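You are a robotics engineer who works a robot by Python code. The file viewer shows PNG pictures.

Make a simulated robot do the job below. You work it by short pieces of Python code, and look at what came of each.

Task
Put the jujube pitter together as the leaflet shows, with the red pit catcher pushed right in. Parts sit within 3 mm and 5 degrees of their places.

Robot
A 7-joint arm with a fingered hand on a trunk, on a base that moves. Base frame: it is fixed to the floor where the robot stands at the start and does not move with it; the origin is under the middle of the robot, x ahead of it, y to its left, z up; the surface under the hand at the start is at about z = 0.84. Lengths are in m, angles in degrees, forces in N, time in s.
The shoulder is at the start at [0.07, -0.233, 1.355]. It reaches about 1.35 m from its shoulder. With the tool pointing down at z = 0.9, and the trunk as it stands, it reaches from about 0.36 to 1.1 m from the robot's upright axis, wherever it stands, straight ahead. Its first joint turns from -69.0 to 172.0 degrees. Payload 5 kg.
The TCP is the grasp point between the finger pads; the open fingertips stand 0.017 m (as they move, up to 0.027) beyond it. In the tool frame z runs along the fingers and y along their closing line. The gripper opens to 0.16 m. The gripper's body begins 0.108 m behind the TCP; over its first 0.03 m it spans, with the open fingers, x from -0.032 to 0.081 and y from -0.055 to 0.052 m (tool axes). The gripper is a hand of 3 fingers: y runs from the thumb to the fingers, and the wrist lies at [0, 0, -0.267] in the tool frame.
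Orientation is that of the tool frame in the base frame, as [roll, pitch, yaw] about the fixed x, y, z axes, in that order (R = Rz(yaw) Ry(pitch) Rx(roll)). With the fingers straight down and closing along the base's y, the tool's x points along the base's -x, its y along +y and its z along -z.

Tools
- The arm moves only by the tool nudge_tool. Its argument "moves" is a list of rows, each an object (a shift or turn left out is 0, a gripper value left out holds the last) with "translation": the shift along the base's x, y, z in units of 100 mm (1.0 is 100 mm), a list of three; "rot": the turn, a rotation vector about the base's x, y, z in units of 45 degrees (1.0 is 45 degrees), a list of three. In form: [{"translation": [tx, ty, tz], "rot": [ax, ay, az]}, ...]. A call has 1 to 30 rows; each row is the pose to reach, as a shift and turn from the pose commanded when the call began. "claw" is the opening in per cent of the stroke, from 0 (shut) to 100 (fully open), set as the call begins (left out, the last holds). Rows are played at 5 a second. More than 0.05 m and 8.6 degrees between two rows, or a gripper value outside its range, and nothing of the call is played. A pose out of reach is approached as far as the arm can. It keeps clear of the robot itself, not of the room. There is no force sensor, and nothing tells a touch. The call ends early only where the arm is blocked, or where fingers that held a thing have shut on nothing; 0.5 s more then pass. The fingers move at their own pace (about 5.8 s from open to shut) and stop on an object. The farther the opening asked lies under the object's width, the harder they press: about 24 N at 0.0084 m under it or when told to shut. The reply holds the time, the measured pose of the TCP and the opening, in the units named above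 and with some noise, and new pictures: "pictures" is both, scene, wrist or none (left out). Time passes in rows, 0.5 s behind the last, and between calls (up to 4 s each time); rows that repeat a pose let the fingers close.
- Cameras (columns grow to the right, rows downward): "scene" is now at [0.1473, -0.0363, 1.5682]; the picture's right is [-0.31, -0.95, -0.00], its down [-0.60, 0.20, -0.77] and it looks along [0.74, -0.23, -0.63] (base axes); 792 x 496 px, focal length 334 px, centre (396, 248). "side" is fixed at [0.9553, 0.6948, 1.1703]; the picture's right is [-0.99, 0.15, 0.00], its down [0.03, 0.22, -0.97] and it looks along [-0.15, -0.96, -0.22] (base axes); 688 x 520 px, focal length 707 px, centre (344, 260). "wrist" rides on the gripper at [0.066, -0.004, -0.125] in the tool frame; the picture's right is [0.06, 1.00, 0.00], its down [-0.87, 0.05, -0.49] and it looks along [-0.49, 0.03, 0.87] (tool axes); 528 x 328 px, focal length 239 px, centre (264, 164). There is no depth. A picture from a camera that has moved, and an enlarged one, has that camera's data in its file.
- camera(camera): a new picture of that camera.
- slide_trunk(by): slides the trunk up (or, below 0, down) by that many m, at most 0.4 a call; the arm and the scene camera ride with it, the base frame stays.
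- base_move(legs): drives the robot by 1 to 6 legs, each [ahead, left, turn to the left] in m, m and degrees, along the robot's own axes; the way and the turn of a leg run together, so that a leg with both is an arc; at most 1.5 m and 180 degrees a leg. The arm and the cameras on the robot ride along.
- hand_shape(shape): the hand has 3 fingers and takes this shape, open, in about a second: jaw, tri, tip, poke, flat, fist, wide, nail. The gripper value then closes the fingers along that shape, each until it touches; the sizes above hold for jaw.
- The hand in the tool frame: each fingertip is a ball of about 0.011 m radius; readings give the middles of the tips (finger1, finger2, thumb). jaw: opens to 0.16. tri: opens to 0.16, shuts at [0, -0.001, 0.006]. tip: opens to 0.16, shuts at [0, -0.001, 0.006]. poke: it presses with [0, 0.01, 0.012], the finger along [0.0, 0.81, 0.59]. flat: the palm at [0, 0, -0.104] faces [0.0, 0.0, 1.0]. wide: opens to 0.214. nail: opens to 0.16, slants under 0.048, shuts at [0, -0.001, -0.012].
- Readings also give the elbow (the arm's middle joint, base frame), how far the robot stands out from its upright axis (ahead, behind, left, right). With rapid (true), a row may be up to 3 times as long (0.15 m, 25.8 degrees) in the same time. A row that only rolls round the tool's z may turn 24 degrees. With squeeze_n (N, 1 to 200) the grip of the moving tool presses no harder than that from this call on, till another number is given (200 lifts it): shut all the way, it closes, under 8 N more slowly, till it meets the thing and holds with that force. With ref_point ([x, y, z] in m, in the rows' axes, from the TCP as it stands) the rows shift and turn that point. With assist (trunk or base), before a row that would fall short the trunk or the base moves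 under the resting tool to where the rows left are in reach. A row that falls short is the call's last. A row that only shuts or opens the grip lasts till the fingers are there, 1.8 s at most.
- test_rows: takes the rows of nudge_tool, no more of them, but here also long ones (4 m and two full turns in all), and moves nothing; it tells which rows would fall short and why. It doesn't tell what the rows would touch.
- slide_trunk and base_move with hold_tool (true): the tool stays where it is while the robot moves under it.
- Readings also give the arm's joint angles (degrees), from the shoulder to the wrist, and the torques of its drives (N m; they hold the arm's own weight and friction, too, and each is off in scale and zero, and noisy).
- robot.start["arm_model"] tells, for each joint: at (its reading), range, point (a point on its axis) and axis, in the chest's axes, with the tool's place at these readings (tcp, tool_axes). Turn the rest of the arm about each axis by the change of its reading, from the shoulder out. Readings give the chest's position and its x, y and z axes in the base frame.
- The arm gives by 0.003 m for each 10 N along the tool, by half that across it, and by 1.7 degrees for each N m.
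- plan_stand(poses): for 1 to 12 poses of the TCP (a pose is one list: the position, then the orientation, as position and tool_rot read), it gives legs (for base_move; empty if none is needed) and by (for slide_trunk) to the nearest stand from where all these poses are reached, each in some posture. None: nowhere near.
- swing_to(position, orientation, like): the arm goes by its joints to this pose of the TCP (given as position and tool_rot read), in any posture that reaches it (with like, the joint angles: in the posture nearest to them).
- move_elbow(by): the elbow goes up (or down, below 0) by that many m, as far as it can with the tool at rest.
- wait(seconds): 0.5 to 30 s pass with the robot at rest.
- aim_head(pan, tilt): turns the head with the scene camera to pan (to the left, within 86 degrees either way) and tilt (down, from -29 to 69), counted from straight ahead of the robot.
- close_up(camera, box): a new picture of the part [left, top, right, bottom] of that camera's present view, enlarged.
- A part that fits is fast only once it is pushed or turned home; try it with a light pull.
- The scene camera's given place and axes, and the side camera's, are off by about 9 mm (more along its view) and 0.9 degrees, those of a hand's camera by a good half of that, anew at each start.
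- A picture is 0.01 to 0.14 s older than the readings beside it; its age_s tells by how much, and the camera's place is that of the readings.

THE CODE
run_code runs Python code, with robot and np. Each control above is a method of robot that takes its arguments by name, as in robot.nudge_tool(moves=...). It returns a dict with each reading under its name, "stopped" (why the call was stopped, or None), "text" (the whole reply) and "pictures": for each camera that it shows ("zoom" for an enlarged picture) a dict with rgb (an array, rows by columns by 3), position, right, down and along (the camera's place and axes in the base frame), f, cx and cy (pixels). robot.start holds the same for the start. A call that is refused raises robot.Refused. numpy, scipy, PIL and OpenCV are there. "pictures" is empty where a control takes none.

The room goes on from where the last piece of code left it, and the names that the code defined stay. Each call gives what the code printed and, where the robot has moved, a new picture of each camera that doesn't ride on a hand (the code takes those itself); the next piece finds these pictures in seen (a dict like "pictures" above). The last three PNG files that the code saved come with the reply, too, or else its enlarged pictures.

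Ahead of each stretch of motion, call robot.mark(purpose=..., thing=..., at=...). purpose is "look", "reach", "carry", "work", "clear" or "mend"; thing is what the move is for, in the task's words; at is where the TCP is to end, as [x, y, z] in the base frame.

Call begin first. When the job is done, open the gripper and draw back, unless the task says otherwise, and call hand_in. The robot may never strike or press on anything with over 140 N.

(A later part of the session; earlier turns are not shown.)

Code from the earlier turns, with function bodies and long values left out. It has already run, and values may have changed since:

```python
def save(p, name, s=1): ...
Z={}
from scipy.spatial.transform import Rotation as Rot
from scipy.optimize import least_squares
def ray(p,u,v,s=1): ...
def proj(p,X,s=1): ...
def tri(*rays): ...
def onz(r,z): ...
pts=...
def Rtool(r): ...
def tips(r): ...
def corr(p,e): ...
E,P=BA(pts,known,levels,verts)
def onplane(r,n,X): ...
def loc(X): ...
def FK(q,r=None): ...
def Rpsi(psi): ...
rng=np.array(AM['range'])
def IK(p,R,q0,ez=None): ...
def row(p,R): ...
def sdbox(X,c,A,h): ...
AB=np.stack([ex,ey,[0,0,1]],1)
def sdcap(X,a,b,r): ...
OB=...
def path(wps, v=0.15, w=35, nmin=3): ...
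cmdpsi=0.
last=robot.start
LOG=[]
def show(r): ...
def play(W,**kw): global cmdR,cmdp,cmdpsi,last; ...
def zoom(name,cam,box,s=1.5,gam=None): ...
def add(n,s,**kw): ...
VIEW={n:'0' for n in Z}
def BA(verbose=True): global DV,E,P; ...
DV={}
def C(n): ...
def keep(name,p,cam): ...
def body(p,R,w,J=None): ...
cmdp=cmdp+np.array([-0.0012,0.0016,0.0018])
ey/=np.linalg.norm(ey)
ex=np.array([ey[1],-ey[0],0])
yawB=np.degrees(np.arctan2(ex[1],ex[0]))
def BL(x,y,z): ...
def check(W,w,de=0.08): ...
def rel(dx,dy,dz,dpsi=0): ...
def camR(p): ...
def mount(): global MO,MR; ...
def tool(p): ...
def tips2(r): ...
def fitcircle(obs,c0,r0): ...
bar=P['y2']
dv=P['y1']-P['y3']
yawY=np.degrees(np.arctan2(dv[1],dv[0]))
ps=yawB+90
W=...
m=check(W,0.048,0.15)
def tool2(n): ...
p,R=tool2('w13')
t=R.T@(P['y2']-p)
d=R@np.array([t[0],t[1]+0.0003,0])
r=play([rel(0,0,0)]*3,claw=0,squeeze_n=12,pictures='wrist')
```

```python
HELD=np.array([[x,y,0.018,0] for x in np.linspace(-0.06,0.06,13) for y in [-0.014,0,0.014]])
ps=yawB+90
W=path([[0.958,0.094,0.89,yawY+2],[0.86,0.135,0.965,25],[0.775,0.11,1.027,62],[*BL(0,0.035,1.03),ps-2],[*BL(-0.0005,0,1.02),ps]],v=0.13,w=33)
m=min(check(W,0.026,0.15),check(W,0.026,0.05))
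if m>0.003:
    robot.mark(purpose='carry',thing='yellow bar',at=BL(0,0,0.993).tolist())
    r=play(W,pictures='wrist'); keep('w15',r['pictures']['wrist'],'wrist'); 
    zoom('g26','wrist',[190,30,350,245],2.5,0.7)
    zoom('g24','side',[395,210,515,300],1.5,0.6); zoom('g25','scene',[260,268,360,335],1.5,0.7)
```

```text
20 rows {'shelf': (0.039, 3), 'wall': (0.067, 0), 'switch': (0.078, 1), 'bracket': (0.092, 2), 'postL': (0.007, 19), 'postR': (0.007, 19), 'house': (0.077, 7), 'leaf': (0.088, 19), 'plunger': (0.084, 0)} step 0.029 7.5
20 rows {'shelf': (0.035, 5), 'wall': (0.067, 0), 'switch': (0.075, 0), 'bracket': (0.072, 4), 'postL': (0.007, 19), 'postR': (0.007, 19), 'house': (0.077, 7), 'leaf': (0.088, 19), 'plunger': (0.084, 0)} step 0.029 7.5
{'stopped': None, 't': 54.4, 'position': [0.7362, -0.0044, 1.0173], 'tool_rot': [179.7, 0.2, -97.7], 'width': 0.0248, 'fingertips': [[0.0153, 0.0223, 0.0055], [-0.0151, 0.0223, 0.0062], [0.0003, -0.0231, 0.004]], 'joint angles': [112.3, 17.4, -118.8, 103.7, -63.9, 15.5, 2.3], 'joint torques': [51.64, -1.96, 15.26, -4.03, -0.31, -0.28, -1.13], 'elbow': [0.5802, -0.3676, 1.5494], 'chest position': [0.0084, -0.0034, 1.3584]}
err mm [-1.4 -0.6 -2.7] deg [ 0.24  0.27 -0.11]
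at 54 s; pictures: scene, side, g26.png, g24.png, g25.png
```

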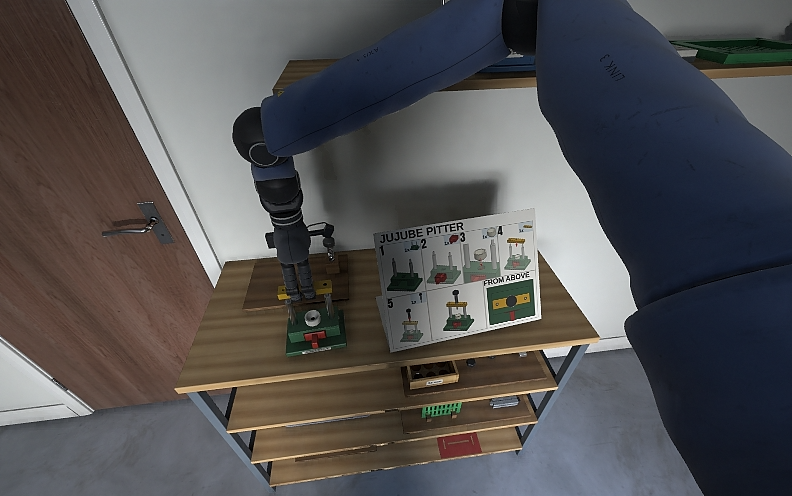

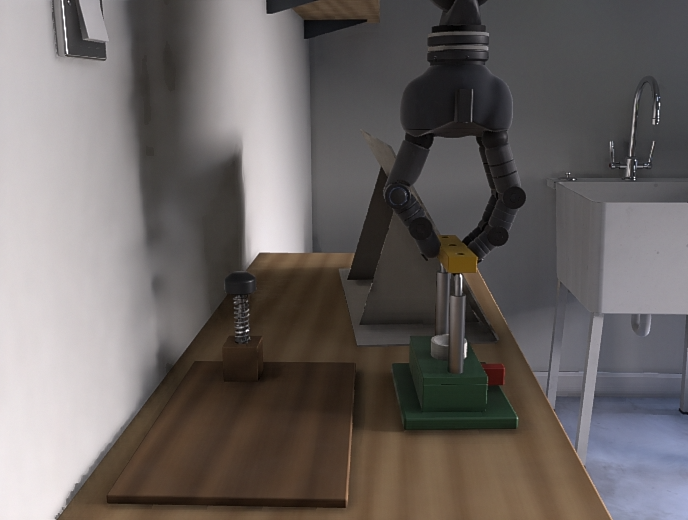

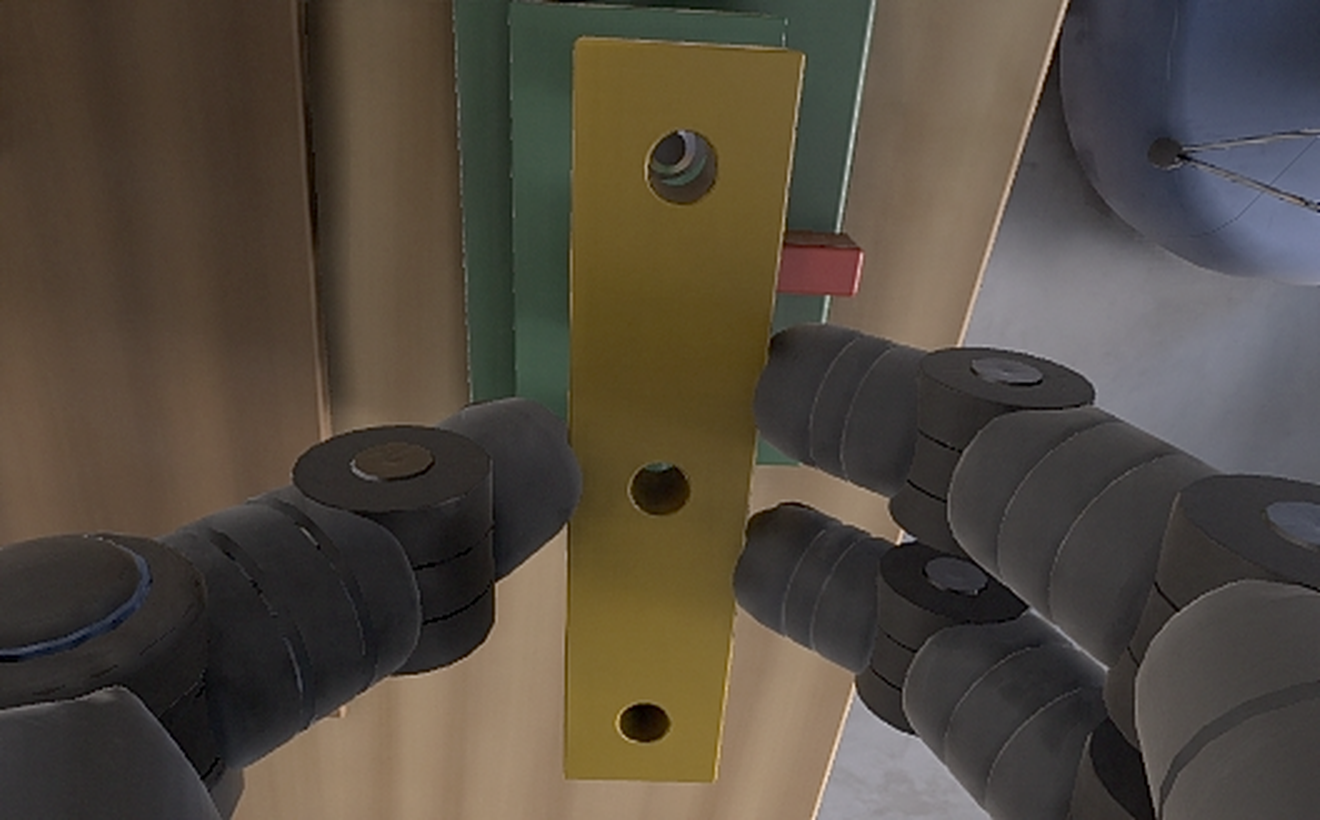

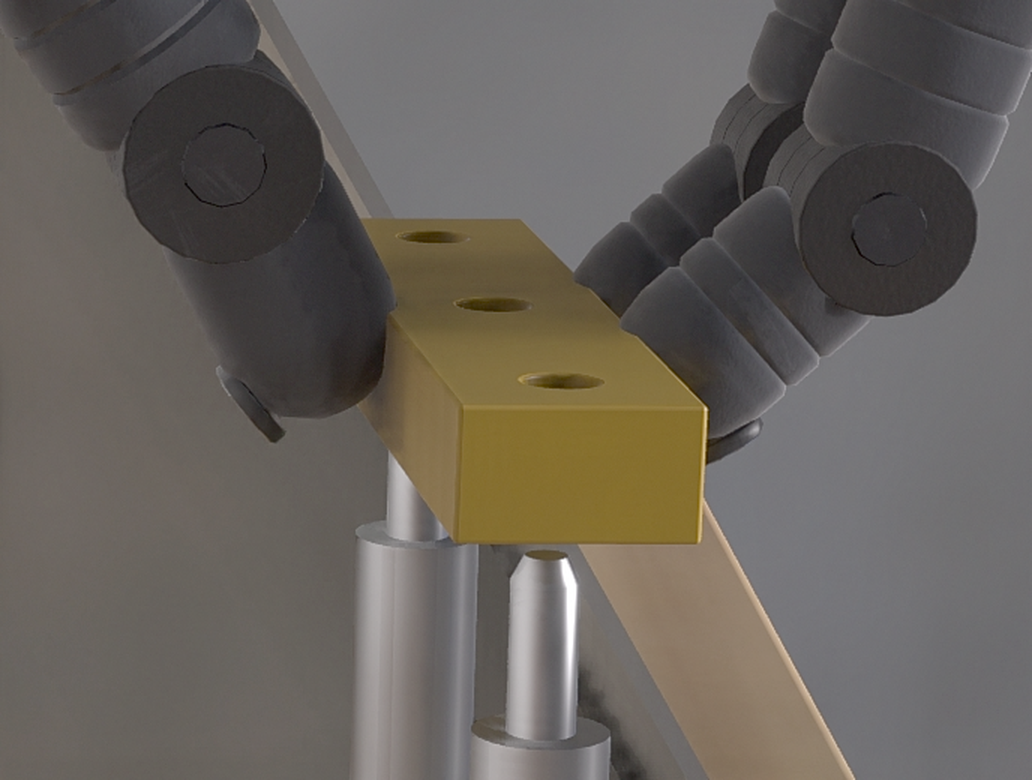

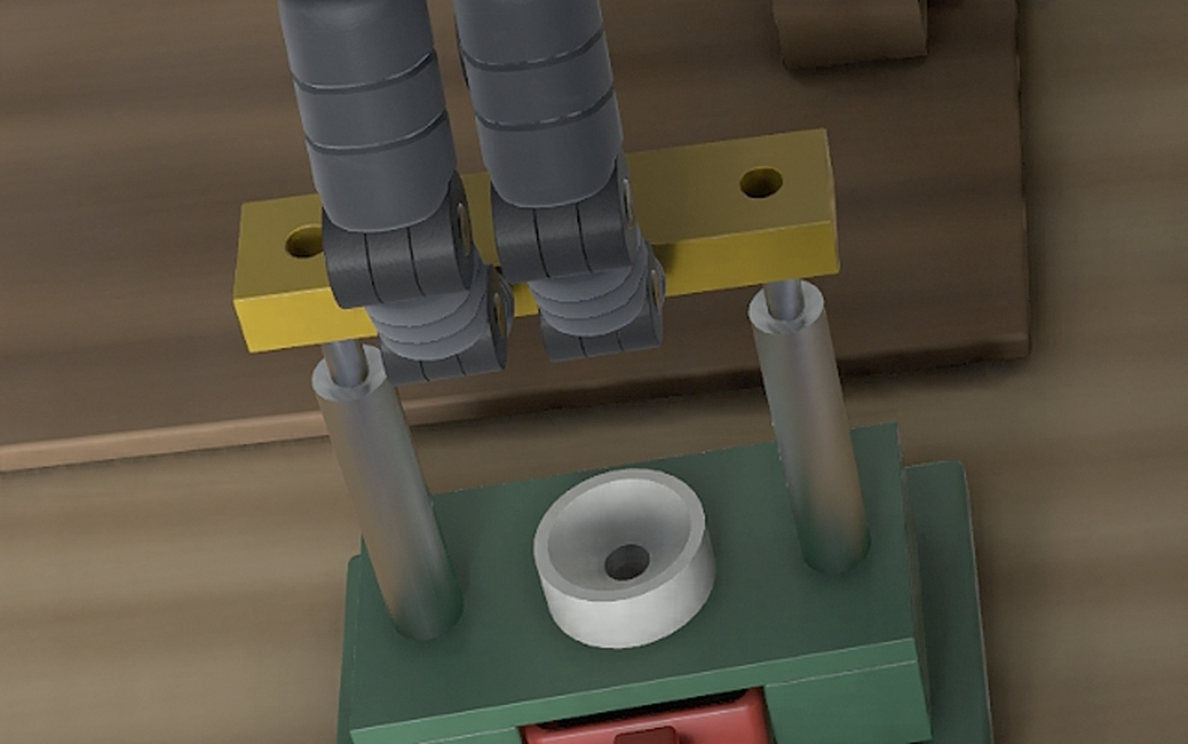

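```python
add('g26',2.5,bR=(681,167),bM=(659,488),bL=(643,722),pinR=(663,150),topBR=(511,4),topFR=(785,18),bFR=(804,55),bFL=(716,781),bBL=(565,777),bBR=(574,41))
add('g24',1.5,bR=(433,237),bM=(493,304),bL=(561,381),pinL=(545,555),shL=(541,732),shR=(418,533),bFR=(520,220),bFL=(706,408),bBL=(462,406))
add('g25',1.5,bR=(761,183),bL=(306,242),shL=(350,372),shR=(786,306),topBR=(897,424),topFR=(914,638),topFL=(351,730),bFR=(832,220),bFL=(233,299),bBL=(243,203),bBR=(825,129))
BA(False); B0=(P['pinL']+P['pinR'])/2
def rep(ks):
    for k in ks: print(k,loc(P[k]),[float(round(1000*np.linalg.norm(np.cross(P[k]-o,d)),1)) for o,d in [ray(C(n),u,v,s_) for n,u,v,s_ in pts[k]]])
rep(['pinL','pinR','shL','shR','bL','bM','bR','bFR','bFL','bBL','bBR'])
```

```text
pinL [-0.      0.0459  0.9958] [0.1, 0.3, 0.1, 0.2, 0.3]
pinR [ 0.     -0.0459  0.9958] [0.0, 0.2, 0.2, 0.2, 0.6]
shL [-0.0001  0.046   0.9748] [0.2, 0.0, 0.5, 0.2, 0.3]
shR [-0.0001 -0.0461  0.9751] [0.6, 0.1, 0.2, 0.2, 0.2]
bL [-0.0013  0.0462  1.0165] [0.1, 0.2, 0.2]
bM [-0.0012 -0.0002  1.0156] [0.0, 0.0]
bR [-0.0013 -0.0463  1.0144] [0.1, 0.1, 0.2]
bFR [-0.0151 -0.0601  1.0139] [0.3, 0.2, 0.2]
bFL [-0.0152  0.0598  1.0167] [0.2, 0.1, 0.1]
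bBL [0.0123 0.0597 1.017 ] [0.1, 0.1, 0.1]
bBR [ 0.0128 -0.06    1.0136] [0.0, 0.0]
at 54 s; pictures: none, as the robot has not moved
```

```python
for k in ['bL','bR','bFL','bFR','shL','shR']:
    print(k,loc(tri(*[ray(C(n),u,v,s) for n,u,v,s in pts[k] if n in('g24','g25')])[0]))
z=Z['g26'];w=Z['w15']
for uv in [(681,167),(659,488),(643,722)]:
    print(2.5*(w['cx']+(uv[0]/2.5-z['cx'])*w['f']/z['f']),2.5*(w['cy']+(uv[1]/2.5-z['cy'])*w['f']/z['f']))
im=np.concatenate([Z['w14']['rgb'][20:250,220:330],Z['w15']['rgb'][20:250,220:330]],1)
save({'rgb':im},'cmp.png',4)
```

```text
bL [-0.0014  0.0462  1.0166]
bR [-0.0014 -0.0462  1.0144]
bFL [-0.015   0.0598  1.0166]
bFR [-0.0149 -0.0602  1.0138]
shL [-0.0002  0.0462  0.9751]
shR [-0.0002 -0.0459  0.9752]
688.8350684931506 184.56219178082188
674.4175342465753 394.9271232876712
663.9320547945205 548.2772602739726
at 54 s; pictures: cmp.png
```

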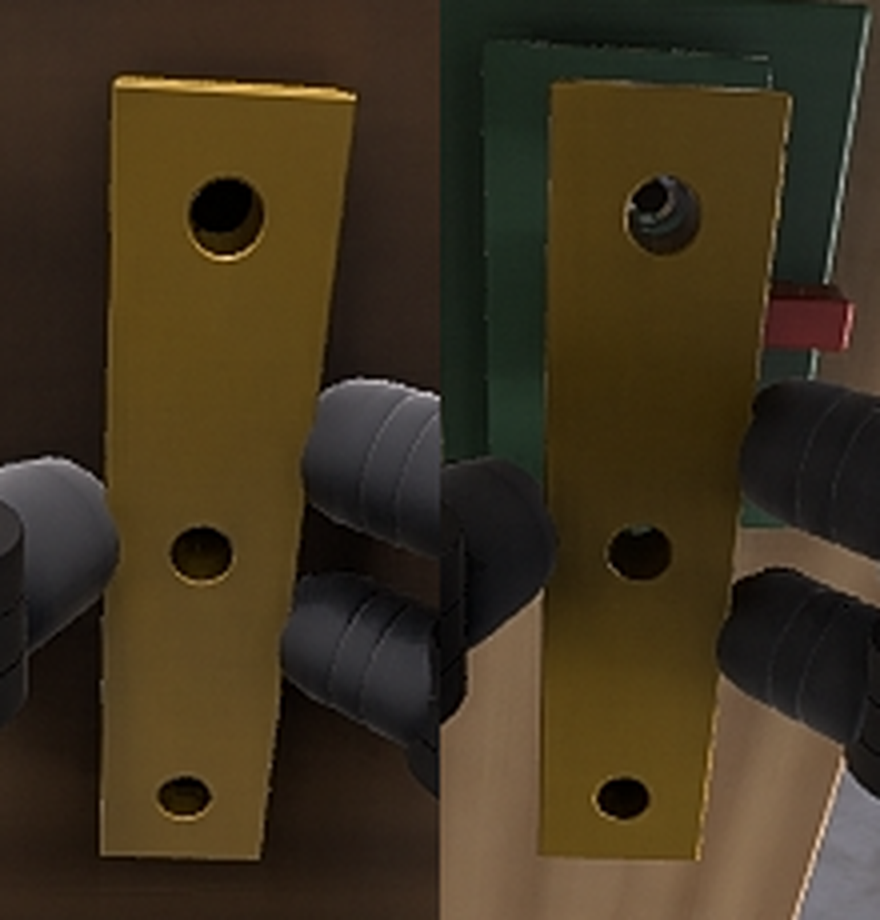

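```python
W=path([rel(0.0012,-0.0001,-0.0008),rel(0.0012,-0.0001,-0.0238)],v=0.013)
r=play(W,pictures='wrist'); keep('w16',r['pictures']['wrist'],'wrist')
zoom('g27','wrist',[190,30,350,245],2,0.7)
zoom('g28','side',[395,230,515,320],1.5,0.6); zoom('g29','scene',[260,268,360,335],1.5,0.7);
```

```text
{'stopped': None, 't': 57.0, 'position': [0.7387, -0.0047, 0.9957], 'tool_rot': [179.7, 0.2, -97.7], 'width': 0.0248, 'fingertips': [[0.0153, 0.0223, 0.0055], [-0.0147, 0.0222, 0.0064], [0.0003, -0.0231, 0.004]], 'joint angles': [110.6, 17.3, -119.4, 103.1, -63.3, 14.0, 1.8], 'joint torques': [51.56, -0.12, 12.89, -4.41, -1.36, -0.96, -1.16], 'elbow': [0.5914, -0.3684, 1.5345], 'chest position': [0.008, -0.0029, 1.3584]}
err mm [-0.1 -0.6 -0.5] deg [ 0.24  0.27 -0.11]
at 57 s; pictures: scene, side, g27.png, g28.png, g29.png
```

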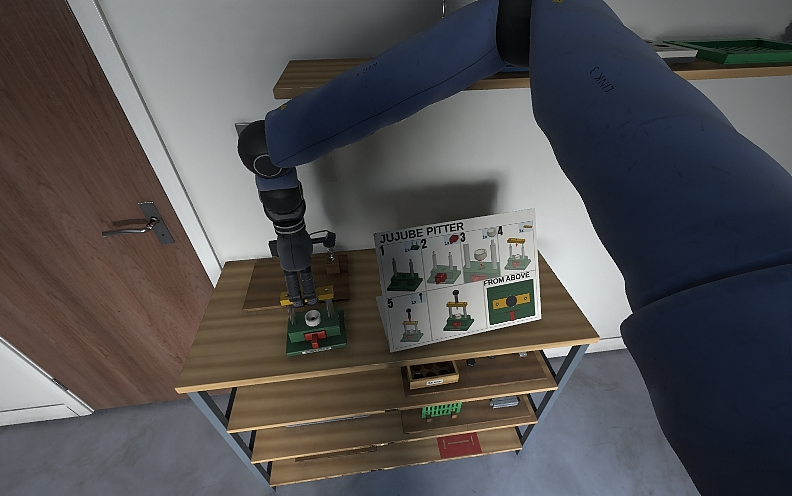

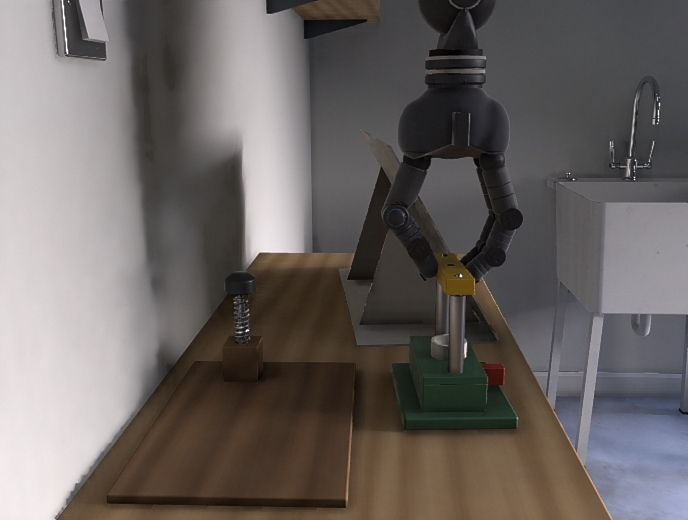

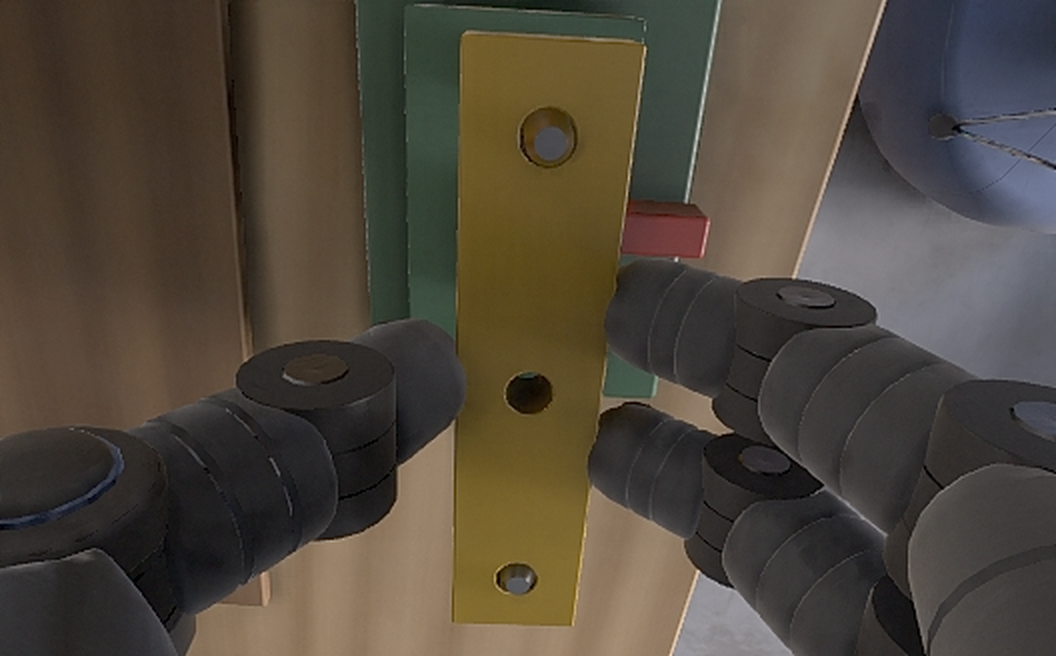

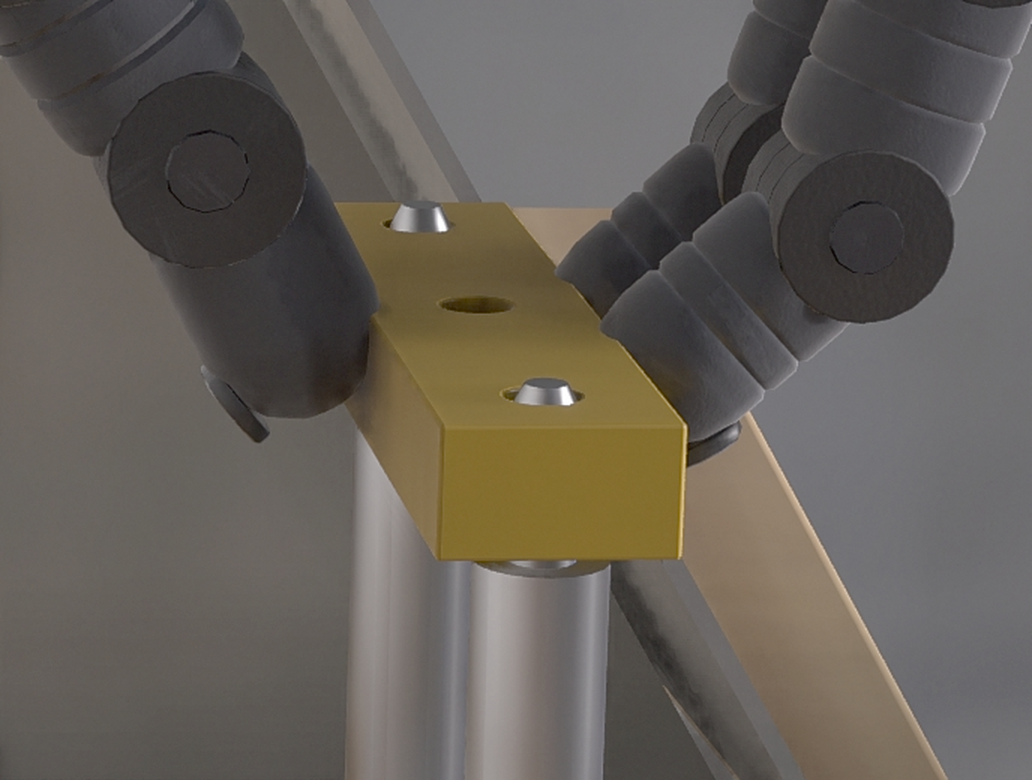

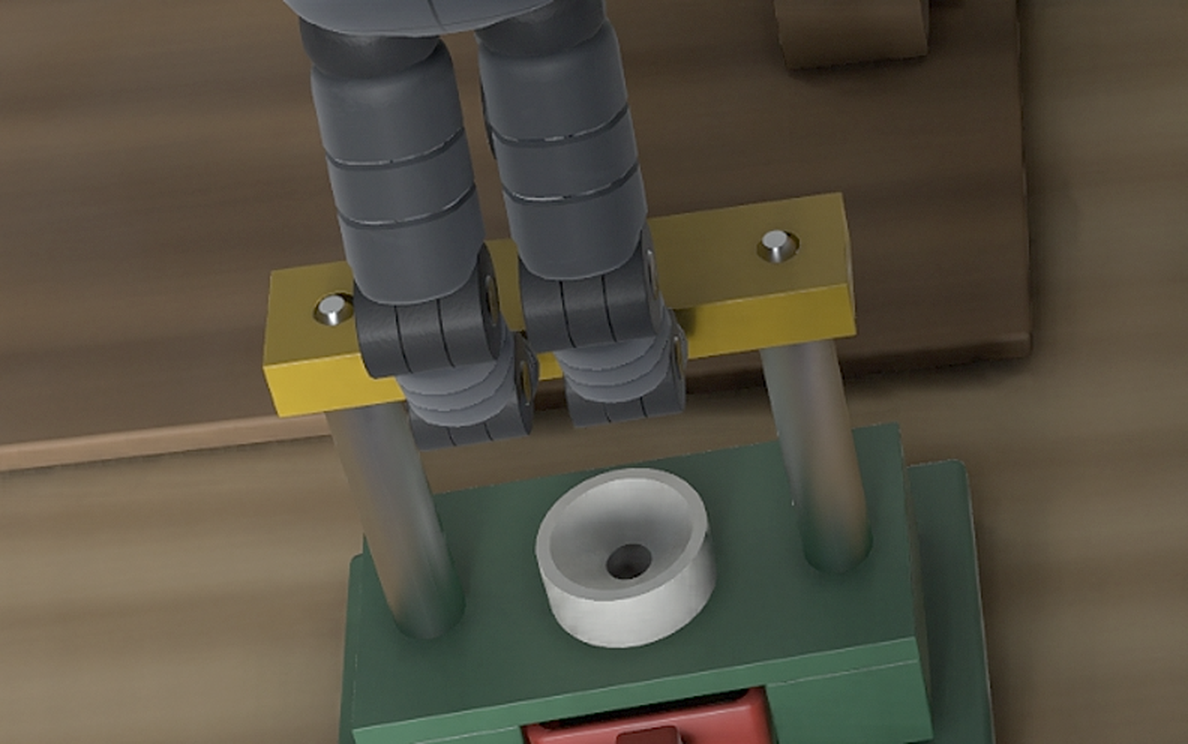

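```python
def force(r,r0):
    q=np.array(r['joint angles'],float); J=np.array([(FK(q+np.eye(7)[i]*0.01,r)[0]-FK(q,r)[0])/np.radians(0.01) for i in range(7)])
    w=np.array([0.3,0.5,0.7,1,2,2,2]); dt=np.array(r['joint torques'])-np.array(r0['joint torques'])
    F=np.linalg.lstsq(J*w[:,None],-dt*w,rcond=None)[0]; return np.array([F@ex,F@ey,F[2]]).round(1)
r0=LOG[-2][2]; F=force(last,r0); print('force on hand',F)
s=np.clip(F[:2]*0.00015,-0.0005,0.0005)
r=play([rel(s[0],s[1],-0.001),rel(s[0],s[1],-0.002),rel(s[0],s[1],-0.003)]); print(force(r,r0))
zoom('g30','side',[395,230,515,320],1,0.6)
robot.mark(purpose='clear',thing='yellow bar',at=BL(0,0,1.03).tolist())
r=play([rel(0,0,0)]*2,claw=34,pictures='wrist')
zoom('g31','side',[395,230,515,320],1.5,0.6); zoom('g32','side',[190,255,300,390],1.5,0.6);
```

```text
force on hand [-2.   2.9  1.9]
{'stopped': None, 't': 58.1, 'position': [0.7391, -0.005, 0.9938], 'tool_rot': [179.8, 0.2, -97.9], 'width': 0.0253, 'fingertips': [[0.0153, 0.0223, 0.0055], [-0.0151, 0.0214, 0.0061], [0.0003, -0.0231, 0.004]], 'joint angles': [110.3, 17.2, -119.4, 103.0, -63.2, 13.8, 1.9], 'joint torques': [51.87, -0.66, 14.13, -4.67, -0.49, -0.94, -1.18], 'elbow': [0.5897, -0.365, 1.5321], 'chest position': [0.0079, -0.0031, 1.3585]}
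err mm [ 0.5 -1.4  0.6] deg [ 0.23  0.17 -0.31]
[-2.1  0.6  1.7]
{'stopped': None, 't': 59.4, 'position': [0.7384, -0.0049, 0.9926], 'tool_rot': [179.9, 0.2, -97.8], 'width': 0.0545, 'fingertips': [[0.0152, 0.0374, 0.0064], [-0.0153, 0.0387, 0.006], [0.0002, -0.0392, 0.0042]], 'joint angles': [110.3, 17.3, -119.5, 103.0, -63.2, 13.7, 1.9], 'joint torques': [51.23, -2.07, 15.06, -3.51, -0.21, -0.39, -1.16], 'elbow': [0.5866, -0.368, 1.5314], 'chest position': [0.0082, -0.0033, 1.3584]}
err mm [-0.2 -1.3 -0.6] deg [ 0.21  0.07 -0.21]
at 59 s; pictures: scene, side, g30.png, g31.png, g32.png
```

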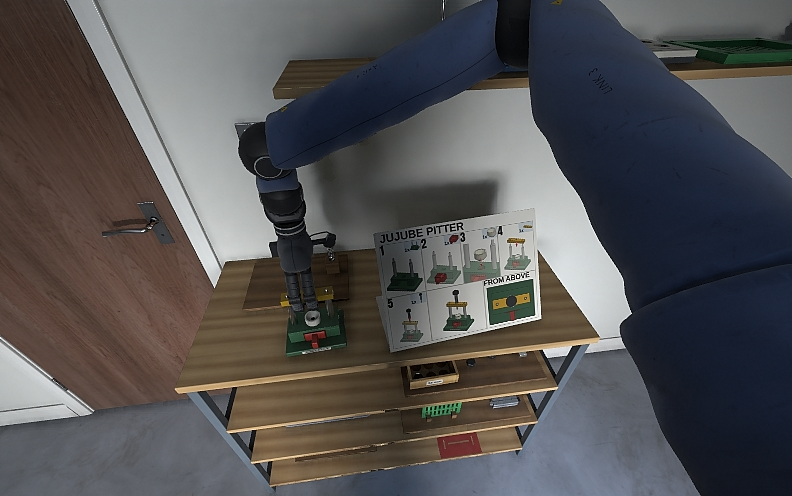

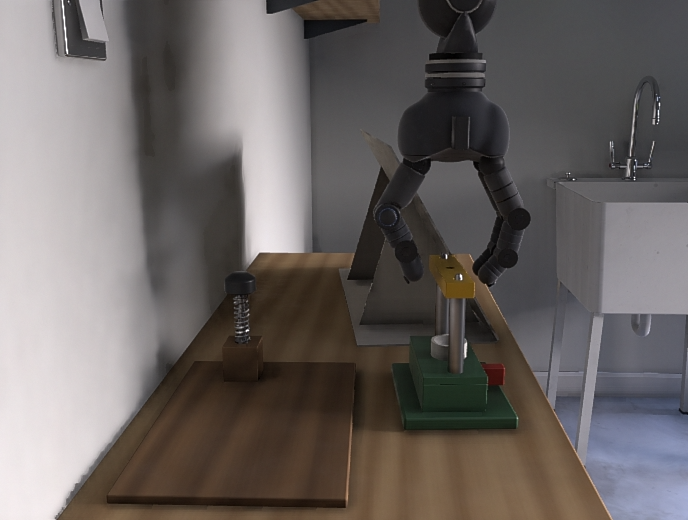

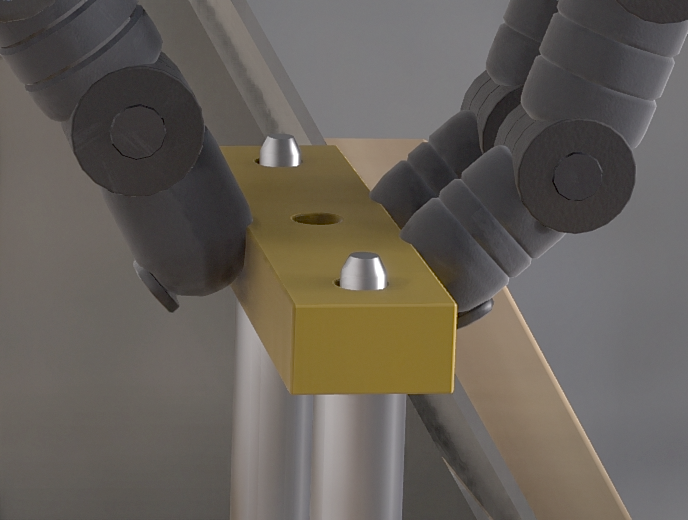

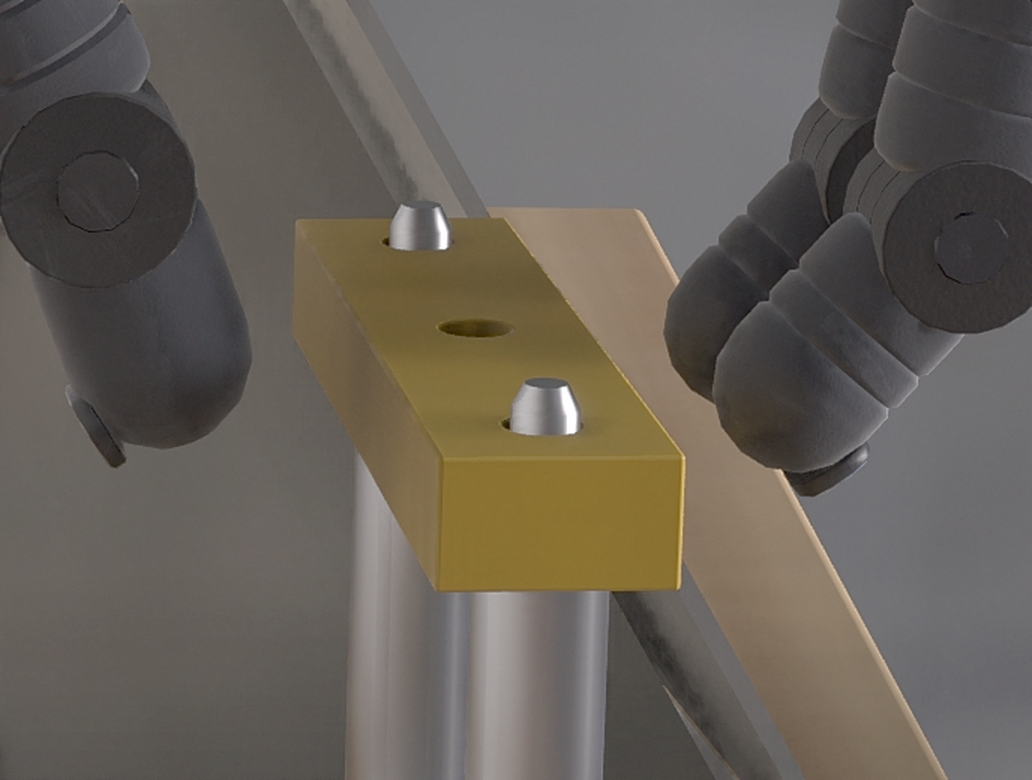

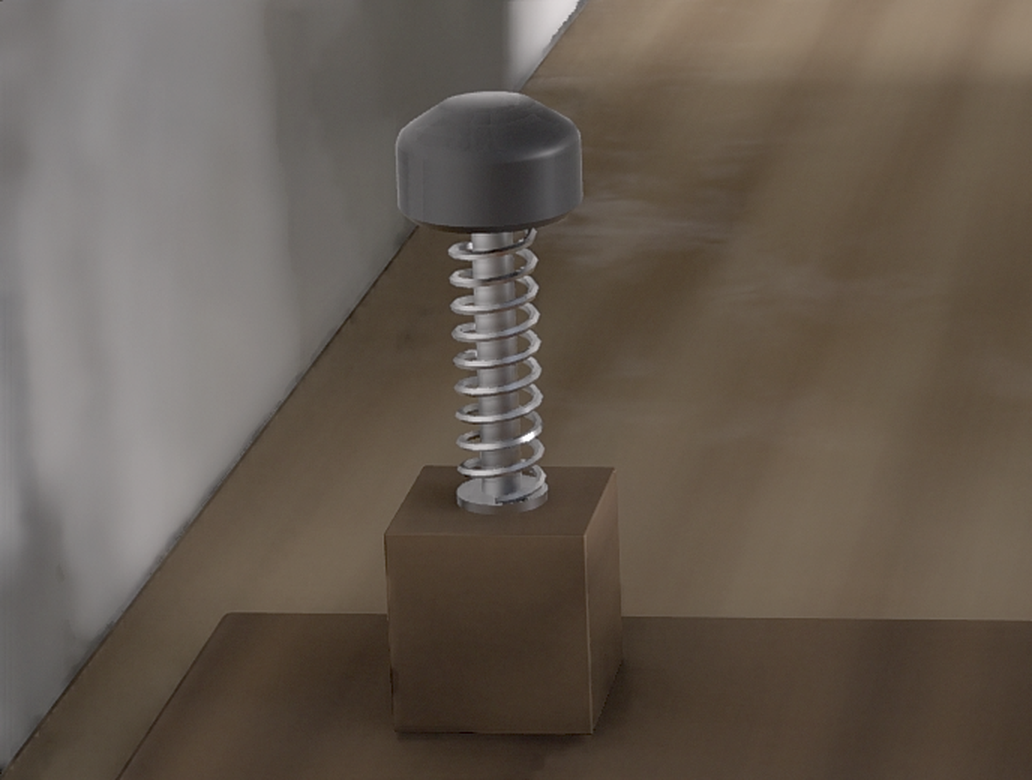

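```python
zoom('g33','scene',[295,228,370,280],1.5,0.6)
h3=C('h3');g=C('g32')
wsh=tri(ray(h3,658,298,1.5),ray(g,502,494,1.5)); print('washer',wsh)
pl=wsh[0]; vv=pl-g['position'];vv[2]=0;vv/=np.linalg.norm(vv)
for nm,uv in [('top',(488,92)),('sideTopL',(396,143)),('sideTopR',(581,140)),('sideBotL',(398,205)),('sideBotR',(583,202))]: print(nm,onplane(ray(g,*uv,1.5),vv,pl))
print('knob',tri(ray(h3,625,120,1.5),ray(g,489.5,172,1.5)))
print('bar hole',loc(onplane(ray(C('g31'),476,328,1.5),ey,B0)))
def IK2(p,R,q0,r,fix=None):
    def f(q):
        a,b,J=FK(q,r); o=list((a-p)*100)+list(Rot.from_matrix(b@R.T).as_rotvec()*30)+list((q-q0)*0.0002)
        if fix is not None: o.append((q[fix[0]]-fix[1])*0.02)
        return o
    s=least_squares(f,np.clip(q0,rng[:,0]+.01,rng[:,1]-.01),bounds=(rng[:,0],rng[:,1])); a,b,J=FK(s.x,r)
    return s.x,np.linalg.norm(a-p)+0.1*np.linalg.norm(Rot.from_matrix(b@R.T).as_rotvec()),J
def clr(p,R,J,w=0.04):
    S=body(p,R,w,J); return {k:round(float((OB[k](S[:,:3])-S[:,3]).min()),3) for k in ['shelf','bracket','leaf','wall','switch']}
pu=np.array([pl[0],pl[1],1.008])
for dz in [0.19,0.1,0,-0.1,-0.2,-0.3,-0.4]:
    rr={'chest axes':last['chest axes'],'chest position':np.array(last['chest position'])+[0,0,dz]}
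    q=np.array(last['joint angles'])
    for q3 in [-145,-130,-115,-100,-80,-60,-40,-20,0]:
        q1,e,J=IK2(pu,Rpsi(0),q,rr,(2,q3))
        if e<0.001 and abs(q1[2]-q3)<3: q=q1; print(dz,q.round(),'elbow',J[3].round(2),'j5',J[4].round(3),clr(pu,Rpsi(0),J))
```

```text
washer (array([ 0.9585, -0.0906,  0.893 ]), [np.float64(0.000428566821588738), np.float64(0.00042856682158857947)])
top [ 0.9576 -0.0906  0.9759]
sideTopL [ 0.9758 -0.0905  0.9664]
sideTopR [ 0.9399 -0.0906  0.9653]
sideBotL [ 0.976  -0.0905  0.9538]
sideBotR [ 0.9399 -0.0906  0.9526]
knob (array([ 0.958 , -0.0904,  0.9597]), [np.float64(1.403713449137044e-05), np.float64(1.40371344916013e-05)])
bar hole [0.0002 0.     0.9911]
0.19 [ 100.    5. -145.   64.  -42.   30.   68.] elbow [ 0.63 -0.26  1.61] j5 [ 0.915 -0.073  1.356] {'shelf': -0.06, 'bracket': -0.027, 'leaf': 0.121, 'wall': 0.05, 'switch': 0.092}
0.19 [  94.   10. -130.   61.  -56.   22.   56.] elbow [ 0.63 -0.3   1.57] j5 [ 0.929 -0.071  1.362] {'shelf': -0.055, 'bracket': -0.035, 'leaf': 0.121, 'wall': 0.05, 'switch': 0.092}
0.19 [  89.   13. -115.   57.  -67.   12.   48.] elbow [ 0.63 -0.32  1.52] j5 [ 0.944 -0.077  1.367] {'shelf': -0.059, 'bracket': -0.042, 'leaf': 0.121, 'wall': 0.05, 'switch': 0.092}
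0.19 [  83.   14. -100.   54.  -76.    1.   41.] elbow [ 0.62 -0.33  1.47] j5 [ 0.957 -0.089  1.369] {'shelf': -0.058, 'bracket': -0.048, 'leaf': 0.121, 'wall': 0.044, 'switch': 0.092}
0.19 [ 76.  14. -83.  51. -84. -13.  35.] elbow [ 0.61 -0.33  1.42] j5 [ 0.971 -0.108  1.367] {'shelf': -0.043, 'bracket': -0.057, 'leaf': 0.121, 'wall': 0.027, 'switch': 0.092}
0.1 [ 107.    6. -145.   69.  -43.   33.   69.] elbow [ 0.62 -0.27  1.59] j5 [ 0.911 -0.072  1.354] {'shelf': -0.053, 'bracket': -0.035, 'leaf': 0.121, 'wall': 0.05, 'switch': 0.092}
0.1 [ 101.   11. -130.   66.  -59.   25.   58.] elbow [ 0.62 -0.31  1.54] j5 [ 0.925 -0.069  1.36 ] {'shelf': -0.059, 'bracket': -0.044, 'leaf': 0.121, 'wall': 0.05, 'switch': 0.092}
0.1 [  95.   14. -115.   62.  -71.   15.   50.] elbow [ 0.63 -0.33  1.49] j5 [ 0.94  -0.075  1.366] {'shelf': -0.059, 'bracket': -0.051, 'leaf': 0.121, 'wall': 0.05, 'switch': 0.092}
0.1 [  89.   16. -100.   59.  -80.    4.   44.] elbow [ 0.62 -0.35  1.44] j5 [ 0.954 -0.086  1.369] {'shelf': -0.053, 'bracket': -0.051, 'leaf': 0.121, 'wall': 0.048, 'switch': 0.092}
0 [ 114.    7. -145.   72.  -45.   38.   69.] elbow [ 0.6  -0.27  1.56] j5 [ 0.905 -0.07   1.349] {'shelf': -0.058, 'bracket': -0.039, 'leaf': 0.121, 'wall': 0.05, 'switch': 0.092}
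0 [ 108.   11. -130.   68.  -62.   30.   58.] elbow [ 0.61 -0.31  1.51] j5 [ 0.919 -0.066  1.357] {'shelf': -0.06, 'bracket': -0.055, 'leaf': 0.121, 'wall': 0.05, 'switch': 0.092}
0 [ 102.   15. -115.   65.  -75.   20.   50.] elbow [ 0.62 -0.34  1.46] j5 [ 0.934 -0.07   1.363] {'shelf': -0.053, 'bracket': -0.056, 'leaf': 0.121, 'wall': 0.05, 'switch': 0.092}
0 [  96.   16. -101.   62.  -84.    9.   46.] elbow [ 0.62 -0.35  1.41] j5 [ 0.948 -0.08   1.368] {'shelf': -0.037, 'bracket': -0.045, 'leaf': 0.121, 'wall': 0.05, 'switch': 0.092}
-0.1 [ 121.    6. -145.   72.  -48.   44.   67.] elbow [ 0.57 -0.27  1.52] j5 [ 0.898 -0.065  1.343] {'shelf': -0.042, 'bracket': -0.029, 'leaf': 0.121, 'wall': 0.05, 'switch': 0.092}
-0.1 [ 115.   11. -130.   68.  -66.   35.   56.] elbow [ 0.59 -0.31  1.47] j5 [ 0.913 -0.06   1.352] {'shelf': -0.043, 'bracket': -0.042, 'leaf': 0.121, 'wall': 0.05, 'switch': 0.092}
-0.1 [ 108.   14. -115.   64.  -79.   25.   49.] elbow [ 0.6  -0.33  1.42] j5 [ 0.929 -0.065  1.36 ] {'shelf': -0.035, 'bracket': -0.042, 'leaf': 0.121, 'wall': 0.05, 'switch': 0.092}
-0.2 [ 126.    5. -145.   69.  -53.   51.   63.] elbow [ 0.54 -0.26  1.47] j5 [ 0.893 -0.058  1.334] {'shelf': -0.019, 'bracket': -0.01, 'leaf': 0.121, 'wall': 0.05, 'switch': 0.092}
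-0.2 [ 120.    9. -130.   65.  -72.   41.   51.] elbow [ 0.57 -0.29  1.42] j5 [ 0.91  -0.052  1.345] {'shelf': -0.02, 'bracket': -0.02, 'leaf': 0.121, 'wall': 0.05, 'switch': 0.092}
-0.2 [ 114.   12. -116.   61.  -84.   31.   45.] elbow [ 0.59 -0.31  1.37] j5 [ 0.924 -0.056  1.356] {'shelf': -0.014, 'bracket': -0.024, 'leaf': 0.121, 'wall': 0.05, 'switch': 0.092}
-0.3 [ 130.    3. -145.   63.  -62.   58.   55.] elbow [ 0.52 -0.24  1.4 ] j5 [ 0.893 -0.044  1.325] {'shelf': 0.008, 'bracket': 0.017, 'leaf': 0.121, 'wall': 0.05, 'switch': 0.092}
-0.3 [ 124.    6. -130.   57.  -81.   47.   42.] elbow [ 0.55 -0.26  1.35] j5 [ 0.913 -0.039  1.339] {'shelf': 0.005, 'bracket': 0.007, 'leaf': 0.121, 'wall': 0.05, 'switch': 0.092}
-0.4 [ 130.   -3. -147.   47.  -84.   67.   31.] elbow [ 0.52 -0.18  1.29] j5 [ 0.914 -0.016  1.312] {'shelf': 0.039, 'bracket': 0.059, 'leaf': 0.121, 'wall': 0.05, 'switch': 0.089}
at 59 s; pictures: g33.png
```

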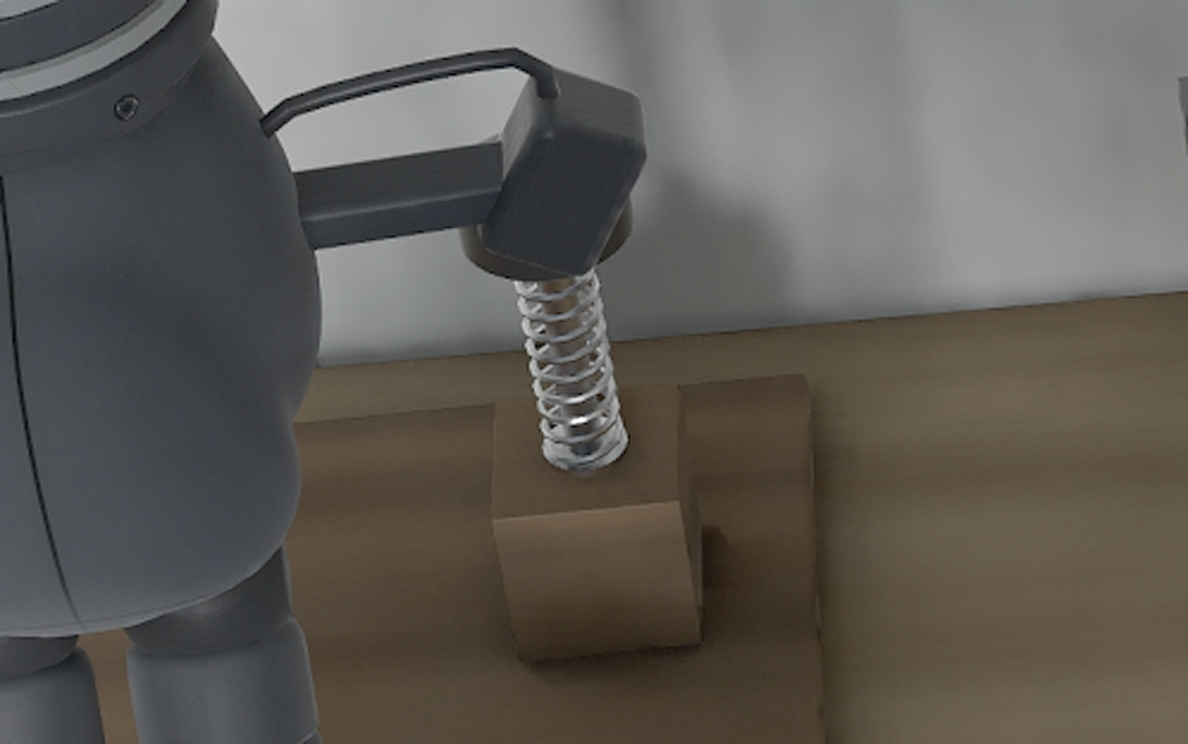

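```python
pl=np.array([0.958,-0.0905,0.9595])
PS={'up':[0.738,-0.004,1.025],'mid':[0.85,-0.04,1.0],'grasp':[0.958,-0.0905,0.965],'lift':[0.958,-0.0905,1.012],'out':[0.88,0.05,1.02],'rise':[0.79,0.06,1.12],'over':[0.738,-0.004,1.12],'in':[0.738,-0.004,1.065]}
for dz in [-0.33,-0.36,-0.39]:
    rr={'chest axes':last['chest axes'],'chest position':np.array(last['chest position'])+[0,0,dz]}
    for k,p in PS.items():
        p=np.array(p);q=np.array([130,3,-145,63,-62,58,35.]);o=[]
        for q3 in [-147,-142,-137,-132,-127,-122,-117]:
            q1,e,J=IK2(p,Rpsi(20),q,rr,(2,q3))
            if e<0.0007 and abs(q1[2]-q3)<2: c=clr(p,Rpsi(20),J);o.append((q1.round().astype(int).tolist(),c['shelf'],c['bracket']))
        print(dz,k,o[:1],o[-1:])
```

```text
-0.33 up [([154, 3, -147, 99, -30, 56, 73], 0.1, 0.141)] [([137, 16, -117, 95, -74, 43, 54], 0.1, 0.141)]
-0.33 mid [([143, 4, -147, 85, -43, 57, 58], 0.048, 0.086)] [([128, 14, -117, 77, -83, 39, 37], 0.019, 0.064)]
-0.33 grasp [([131, 3, -147, 65, -57, 58, 39], 0.045, 0.047)] [([123, 8, -127, 57, -83, 44, 22], 0.045, 0.039)]
-0.33 lift [([132, 2, -147, 61, -63, 62, 32], 0.014, 0.026)] [([126, 4, -132, 53, -84, 51, 18], 0.01, 0.017)]
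-0.33 out [([140, -5, -147, 74, -41, 63, 61], 0.064, 0.133)] [([128, 2, -122, 64, -82, 47, 35], 0.049, 0.112)]
-0.33 rise [([153, -4, -147, 83, -34, 69, 70], 0.056, 0.149)] [([140, 3, -122, 74, -82, 55, 40], 0.056, 0.149)]
-0.33 over [([158, 2, -147, 93, -34, 65, 69], 0.053, 0.112)] [([141, 13, -117, 87, -83, 50, 44], 0.053, 0.112)]
-0.33 in [([156, 3, -147, 97, -31, 60, 72], 0.073, 0.123)] [([139, 15, -117, 92, -77, 46, 51], 0.073, 0.123)]
-0.36 up [([155, 3, -147, 98, -31, 59, 72], 0.1, 0.141)] [([138, 15, -117, 93, -77, 46, 52], 0.1, 0.141)]
-0.36 mid [([144, 3, -147, 83, -45, 59, 56], 0.052, 0.092)] [([130, 12, -119, 75, -84, 42, 35], 0.024, 0.072)]
-0.36 grasp [([132, 2, -147, 63, -60, 61, 35], 0.054, 0.057)] [([125, 5, -132, 56, -82, 50, 20], 0.052, 0.05)]
-0.36 lift [([132, 0, -147, 56, -69, 64, 26], 0.022, 0.037)] [([128, 2, -138, 51, -84, 57, 15], 0.019, 0.033)]
-0.36 out [([141, -5, -147, 72, -44, 66, 58], 0.071, 0.14)] [([130, 0, -124, 61, -84, 50, 32], 0.058, 0.123)]
-0.36 rise [([154, -4, -147, 80, -37, 72, 66], 0.056, 0.149)] [([143, 1, -127, 71, -80, 61, 38], 0.056, 0.149)]
-0.36 over [([159, 2, -147, 91, -37, 68, 66], 0.053, 0.112)] [([146, 11, -122, 84, -81, 55, 42], 0.053, 0.112)]
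-0.36 in [([157, 3, -147, 95, -33, 63, 70], 0.073, 0.123)] [([140, 14, -117, 89, -80, 49, 47], 0.073, 0.123)]
-0.39 up [([157, 3, -147, 96, -32, 62, 71], 0.1, 0.141)] [([140, 14, -117, 90, -79, 48, 49], 0.1, 0.141)]
-0.39 mid [([145, 3, -147, 81, -47, 62, 53], 0.057, 0.098)] [([133, 10, -122, 73, -84, 47, 33], 0.031, 0.081)]
-0.39 grasp [([132, 1, -147, 59, -66, 63, 30], 0.064, 0.067)] [([128, 3, -137, 53, -81, 55, 18], 0.062, 0.063)]
-0.39 lift [([131, -2, -147, 49, -80, 66, 14], 0.032, 0.052)] [([131, -2, -147, 49, -80, 66, 14], 0.032, 0.052)]
-0.39 out [([142, -6, -147, 69, -48, 69, 54], 0.079, 0.148)] [([133, -2, -128, 59, -84, 56, 29], 0.071, 0.138)]
-0.39 rise [([154, -5, -147, 77, -41, 75, 62], 0.056, 0.149)] [([146, -2, -132, 68, -80, 66, 34], 0.056, 0.149)]
-0.39 over [([160, 1, -147, 88, -40, 71, 63], 0.053, 0.112)] [([147, 9, -123, 81, -84, 58, 37], 0.053, 0.112)]
-0.39 in [([158, 2, -147, 93, -35, 66, 68], 0.073, 0.123)] [([142, 13, -117, 86, -83, 51, 44], 0.073, 0.123)]
at 59 s; pictures: none, as the robot has not moved
```

```python
HELD=np.zeros((0,4))
r=play(path([[*BL(0,0,1.035),cmdpsi]],v=0.07))
robot.mark(purpose='reach',thing='plunger',at=[0.958,-0.092,0.965])
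r=robot.slide_trunk(by=-0.365,hold_tool=True); last=r; print(r['text'])
```

```text
{'stopped': None, 't': 60.9, 'position': [0.7395, -0.0054, 1.0343], 'tool_rot': [179.9, 0.2, -97.8], 'width': 0.0544, 'fingertips': [[0.0152, 0.0374, 0.0064], [-0.0153, 0.0387, 0.006], [0.0002, -0.0392, 0.0042]], 'joint angles': [113.3, 17.7, -118.4, 103.5, -64.5, 16.6, 1.9], 'joint torques': [50.38, -1.78, 14.59, -4.27, -0.23, -0.32, -1.14], 'elbow': [0.5768, -0.373, 1.5596], 'chest position': [0.0082, -0.0033, 1.3585]}
err mm [ 1.2 -1.5 -0.7] deg [ 0.21  0.07 -0.21]
t: 67.0
position: [0.7398, -0.0062, 1.0346]
tool_rot: [179.9, 0.2, -97.8]
width: 0.0544
shape: jaw
fingertips: [[0.0152, 0.0374, 0.0064], [-0.0153, 0.0387, 0.006], [0.0002, -0.0392, 0.0042]]
joint angles: [137.3, 15.1, -113.6, 90.5, -81.5, 45.1, -13.1]
joint torques: [43.62, -0.04, 11.67, -9.56, -0.2, -0.43, -1.15]
elbow: [0.4544, -0.3475, 1.3882]
trunk travel left (down, up): [-0.384, 0.556]
robot x, y, heading: [0.0039, -0.0047, -0.1]
stands out: [0.826, 0.28, 0.28, 0.44]
chest position: [0.0063, -0.0022, 0.9928]
chest axes: [[1.0, 0.0, -0.0043], [0.0, 1.0, 0.0023], [0.0043, -0.0023, 1.0]]
head pan, tilt: [-17.8, 39.0]
at 67 s; pictures: scene, side
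```

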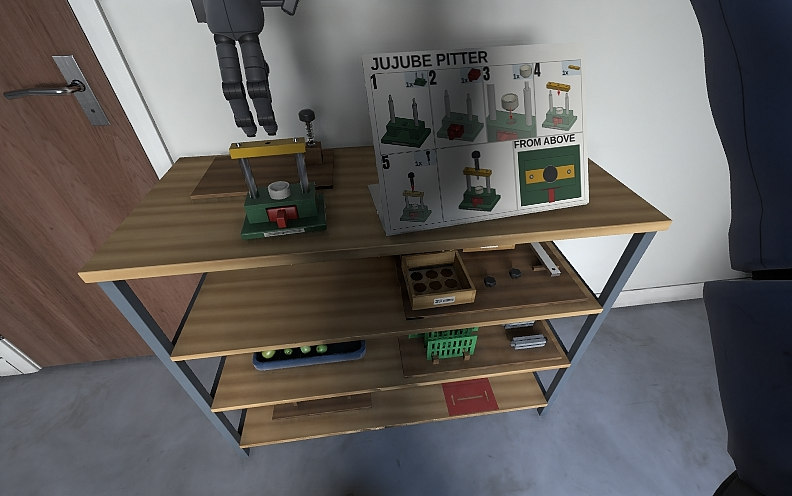

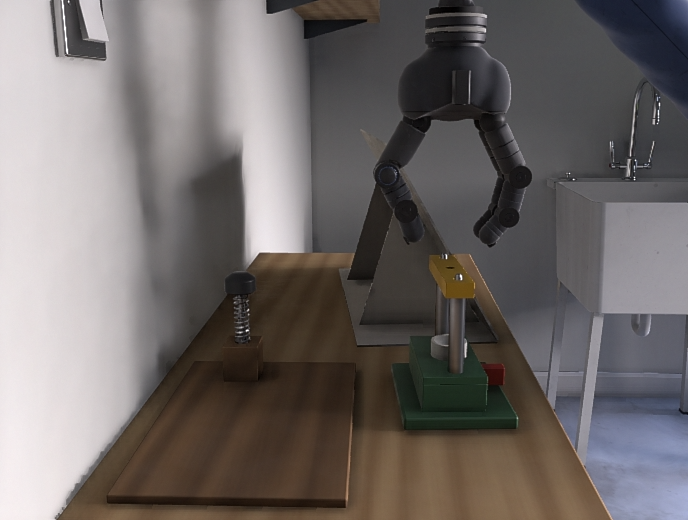

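```python
zoom('l1','scene',[370,135,520,230],1.5); zoom('l2','scene',[360,40,600,160],1.5)
OB['bar']=lambda X:sdbox(X,np.array([*B0[:2],0.983]),AB,np.array([0.014,0.06,0.008]))
def check2(W,w,skip=()):
    out={};infe=[]
    for i,x in enumerate(W):
        R=Rpsi(x[3]);ok=0
        for fix in [(2,-147),(2,-135),(4,-84)]:
            q,e,J=IK2(x[:3],R,np.array([135,5,-135,70,-65,55,50-x[3]]),last,fix)
            if e>0.001: continue
            ok+=1;S=np.r_[body(x[:3],R,w,J),np.c_[x[:3]+HELD[:,:3]@R.T,HELD[:,3]]]
            for k,f in OB.items():
                if k in skip: continue
                d=(f(S[:,:3])-S[:,3]).min()
                if k not in out or d<out[k][0]: out[k]=(round(float(d),3),i)
        if not ok: infe.append(i)
    D=np.diff(np.r_[[[*cmdp,cmdpsi]],W],axis=0)
    print(len(W),'rows',out,'infeasible',infe,'step',np.linalg.norm(D[:,:3],axis=1).max().round(3),np.abs(D[:,3]).max().round(1)); return min(v[0] for v in out.values())
gp=pl-ey*0.0018
W=path([[0.785,0.025,1.024,58],[0.845,0.005,0.985,22],[0.895,-0.07,0.972,yawB+3],[*(gp-ex*0.04)[:2],0.97,yawB]],v=0.11)
check2(W,0.054); print(robot.test_rows(moves=[row(x[:3],Rpsi(x[3])) for x in W]+[row([*gp[:2],z],Rpsi(yawB)) for z in (0.965,1.012)])['text'])
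```

```text
17 rows {'shelf': (0.038, 12), 'wall': (0.09, 16), 'switch': (0.121, 16), 'bracket': (0.045, 16), 'postL': (0.008, 5), 'postR': (0.044, 0), 'house': (0.082, 9), 'leaf': (0.098, 14), 'plunger': (0.008, 16), 'bar': (0.006, 5)} infeasible [] step 0.024 7.1
every row is in reach
fingertips at the last pose, as now bent (base frame): [[0.949, -0.055, 1.005], [0.978, -0.058, 1.005], [0.953, -0.132, 1.006]]
at 67 s; pictures: scene, side, l1.png, l2.png
```

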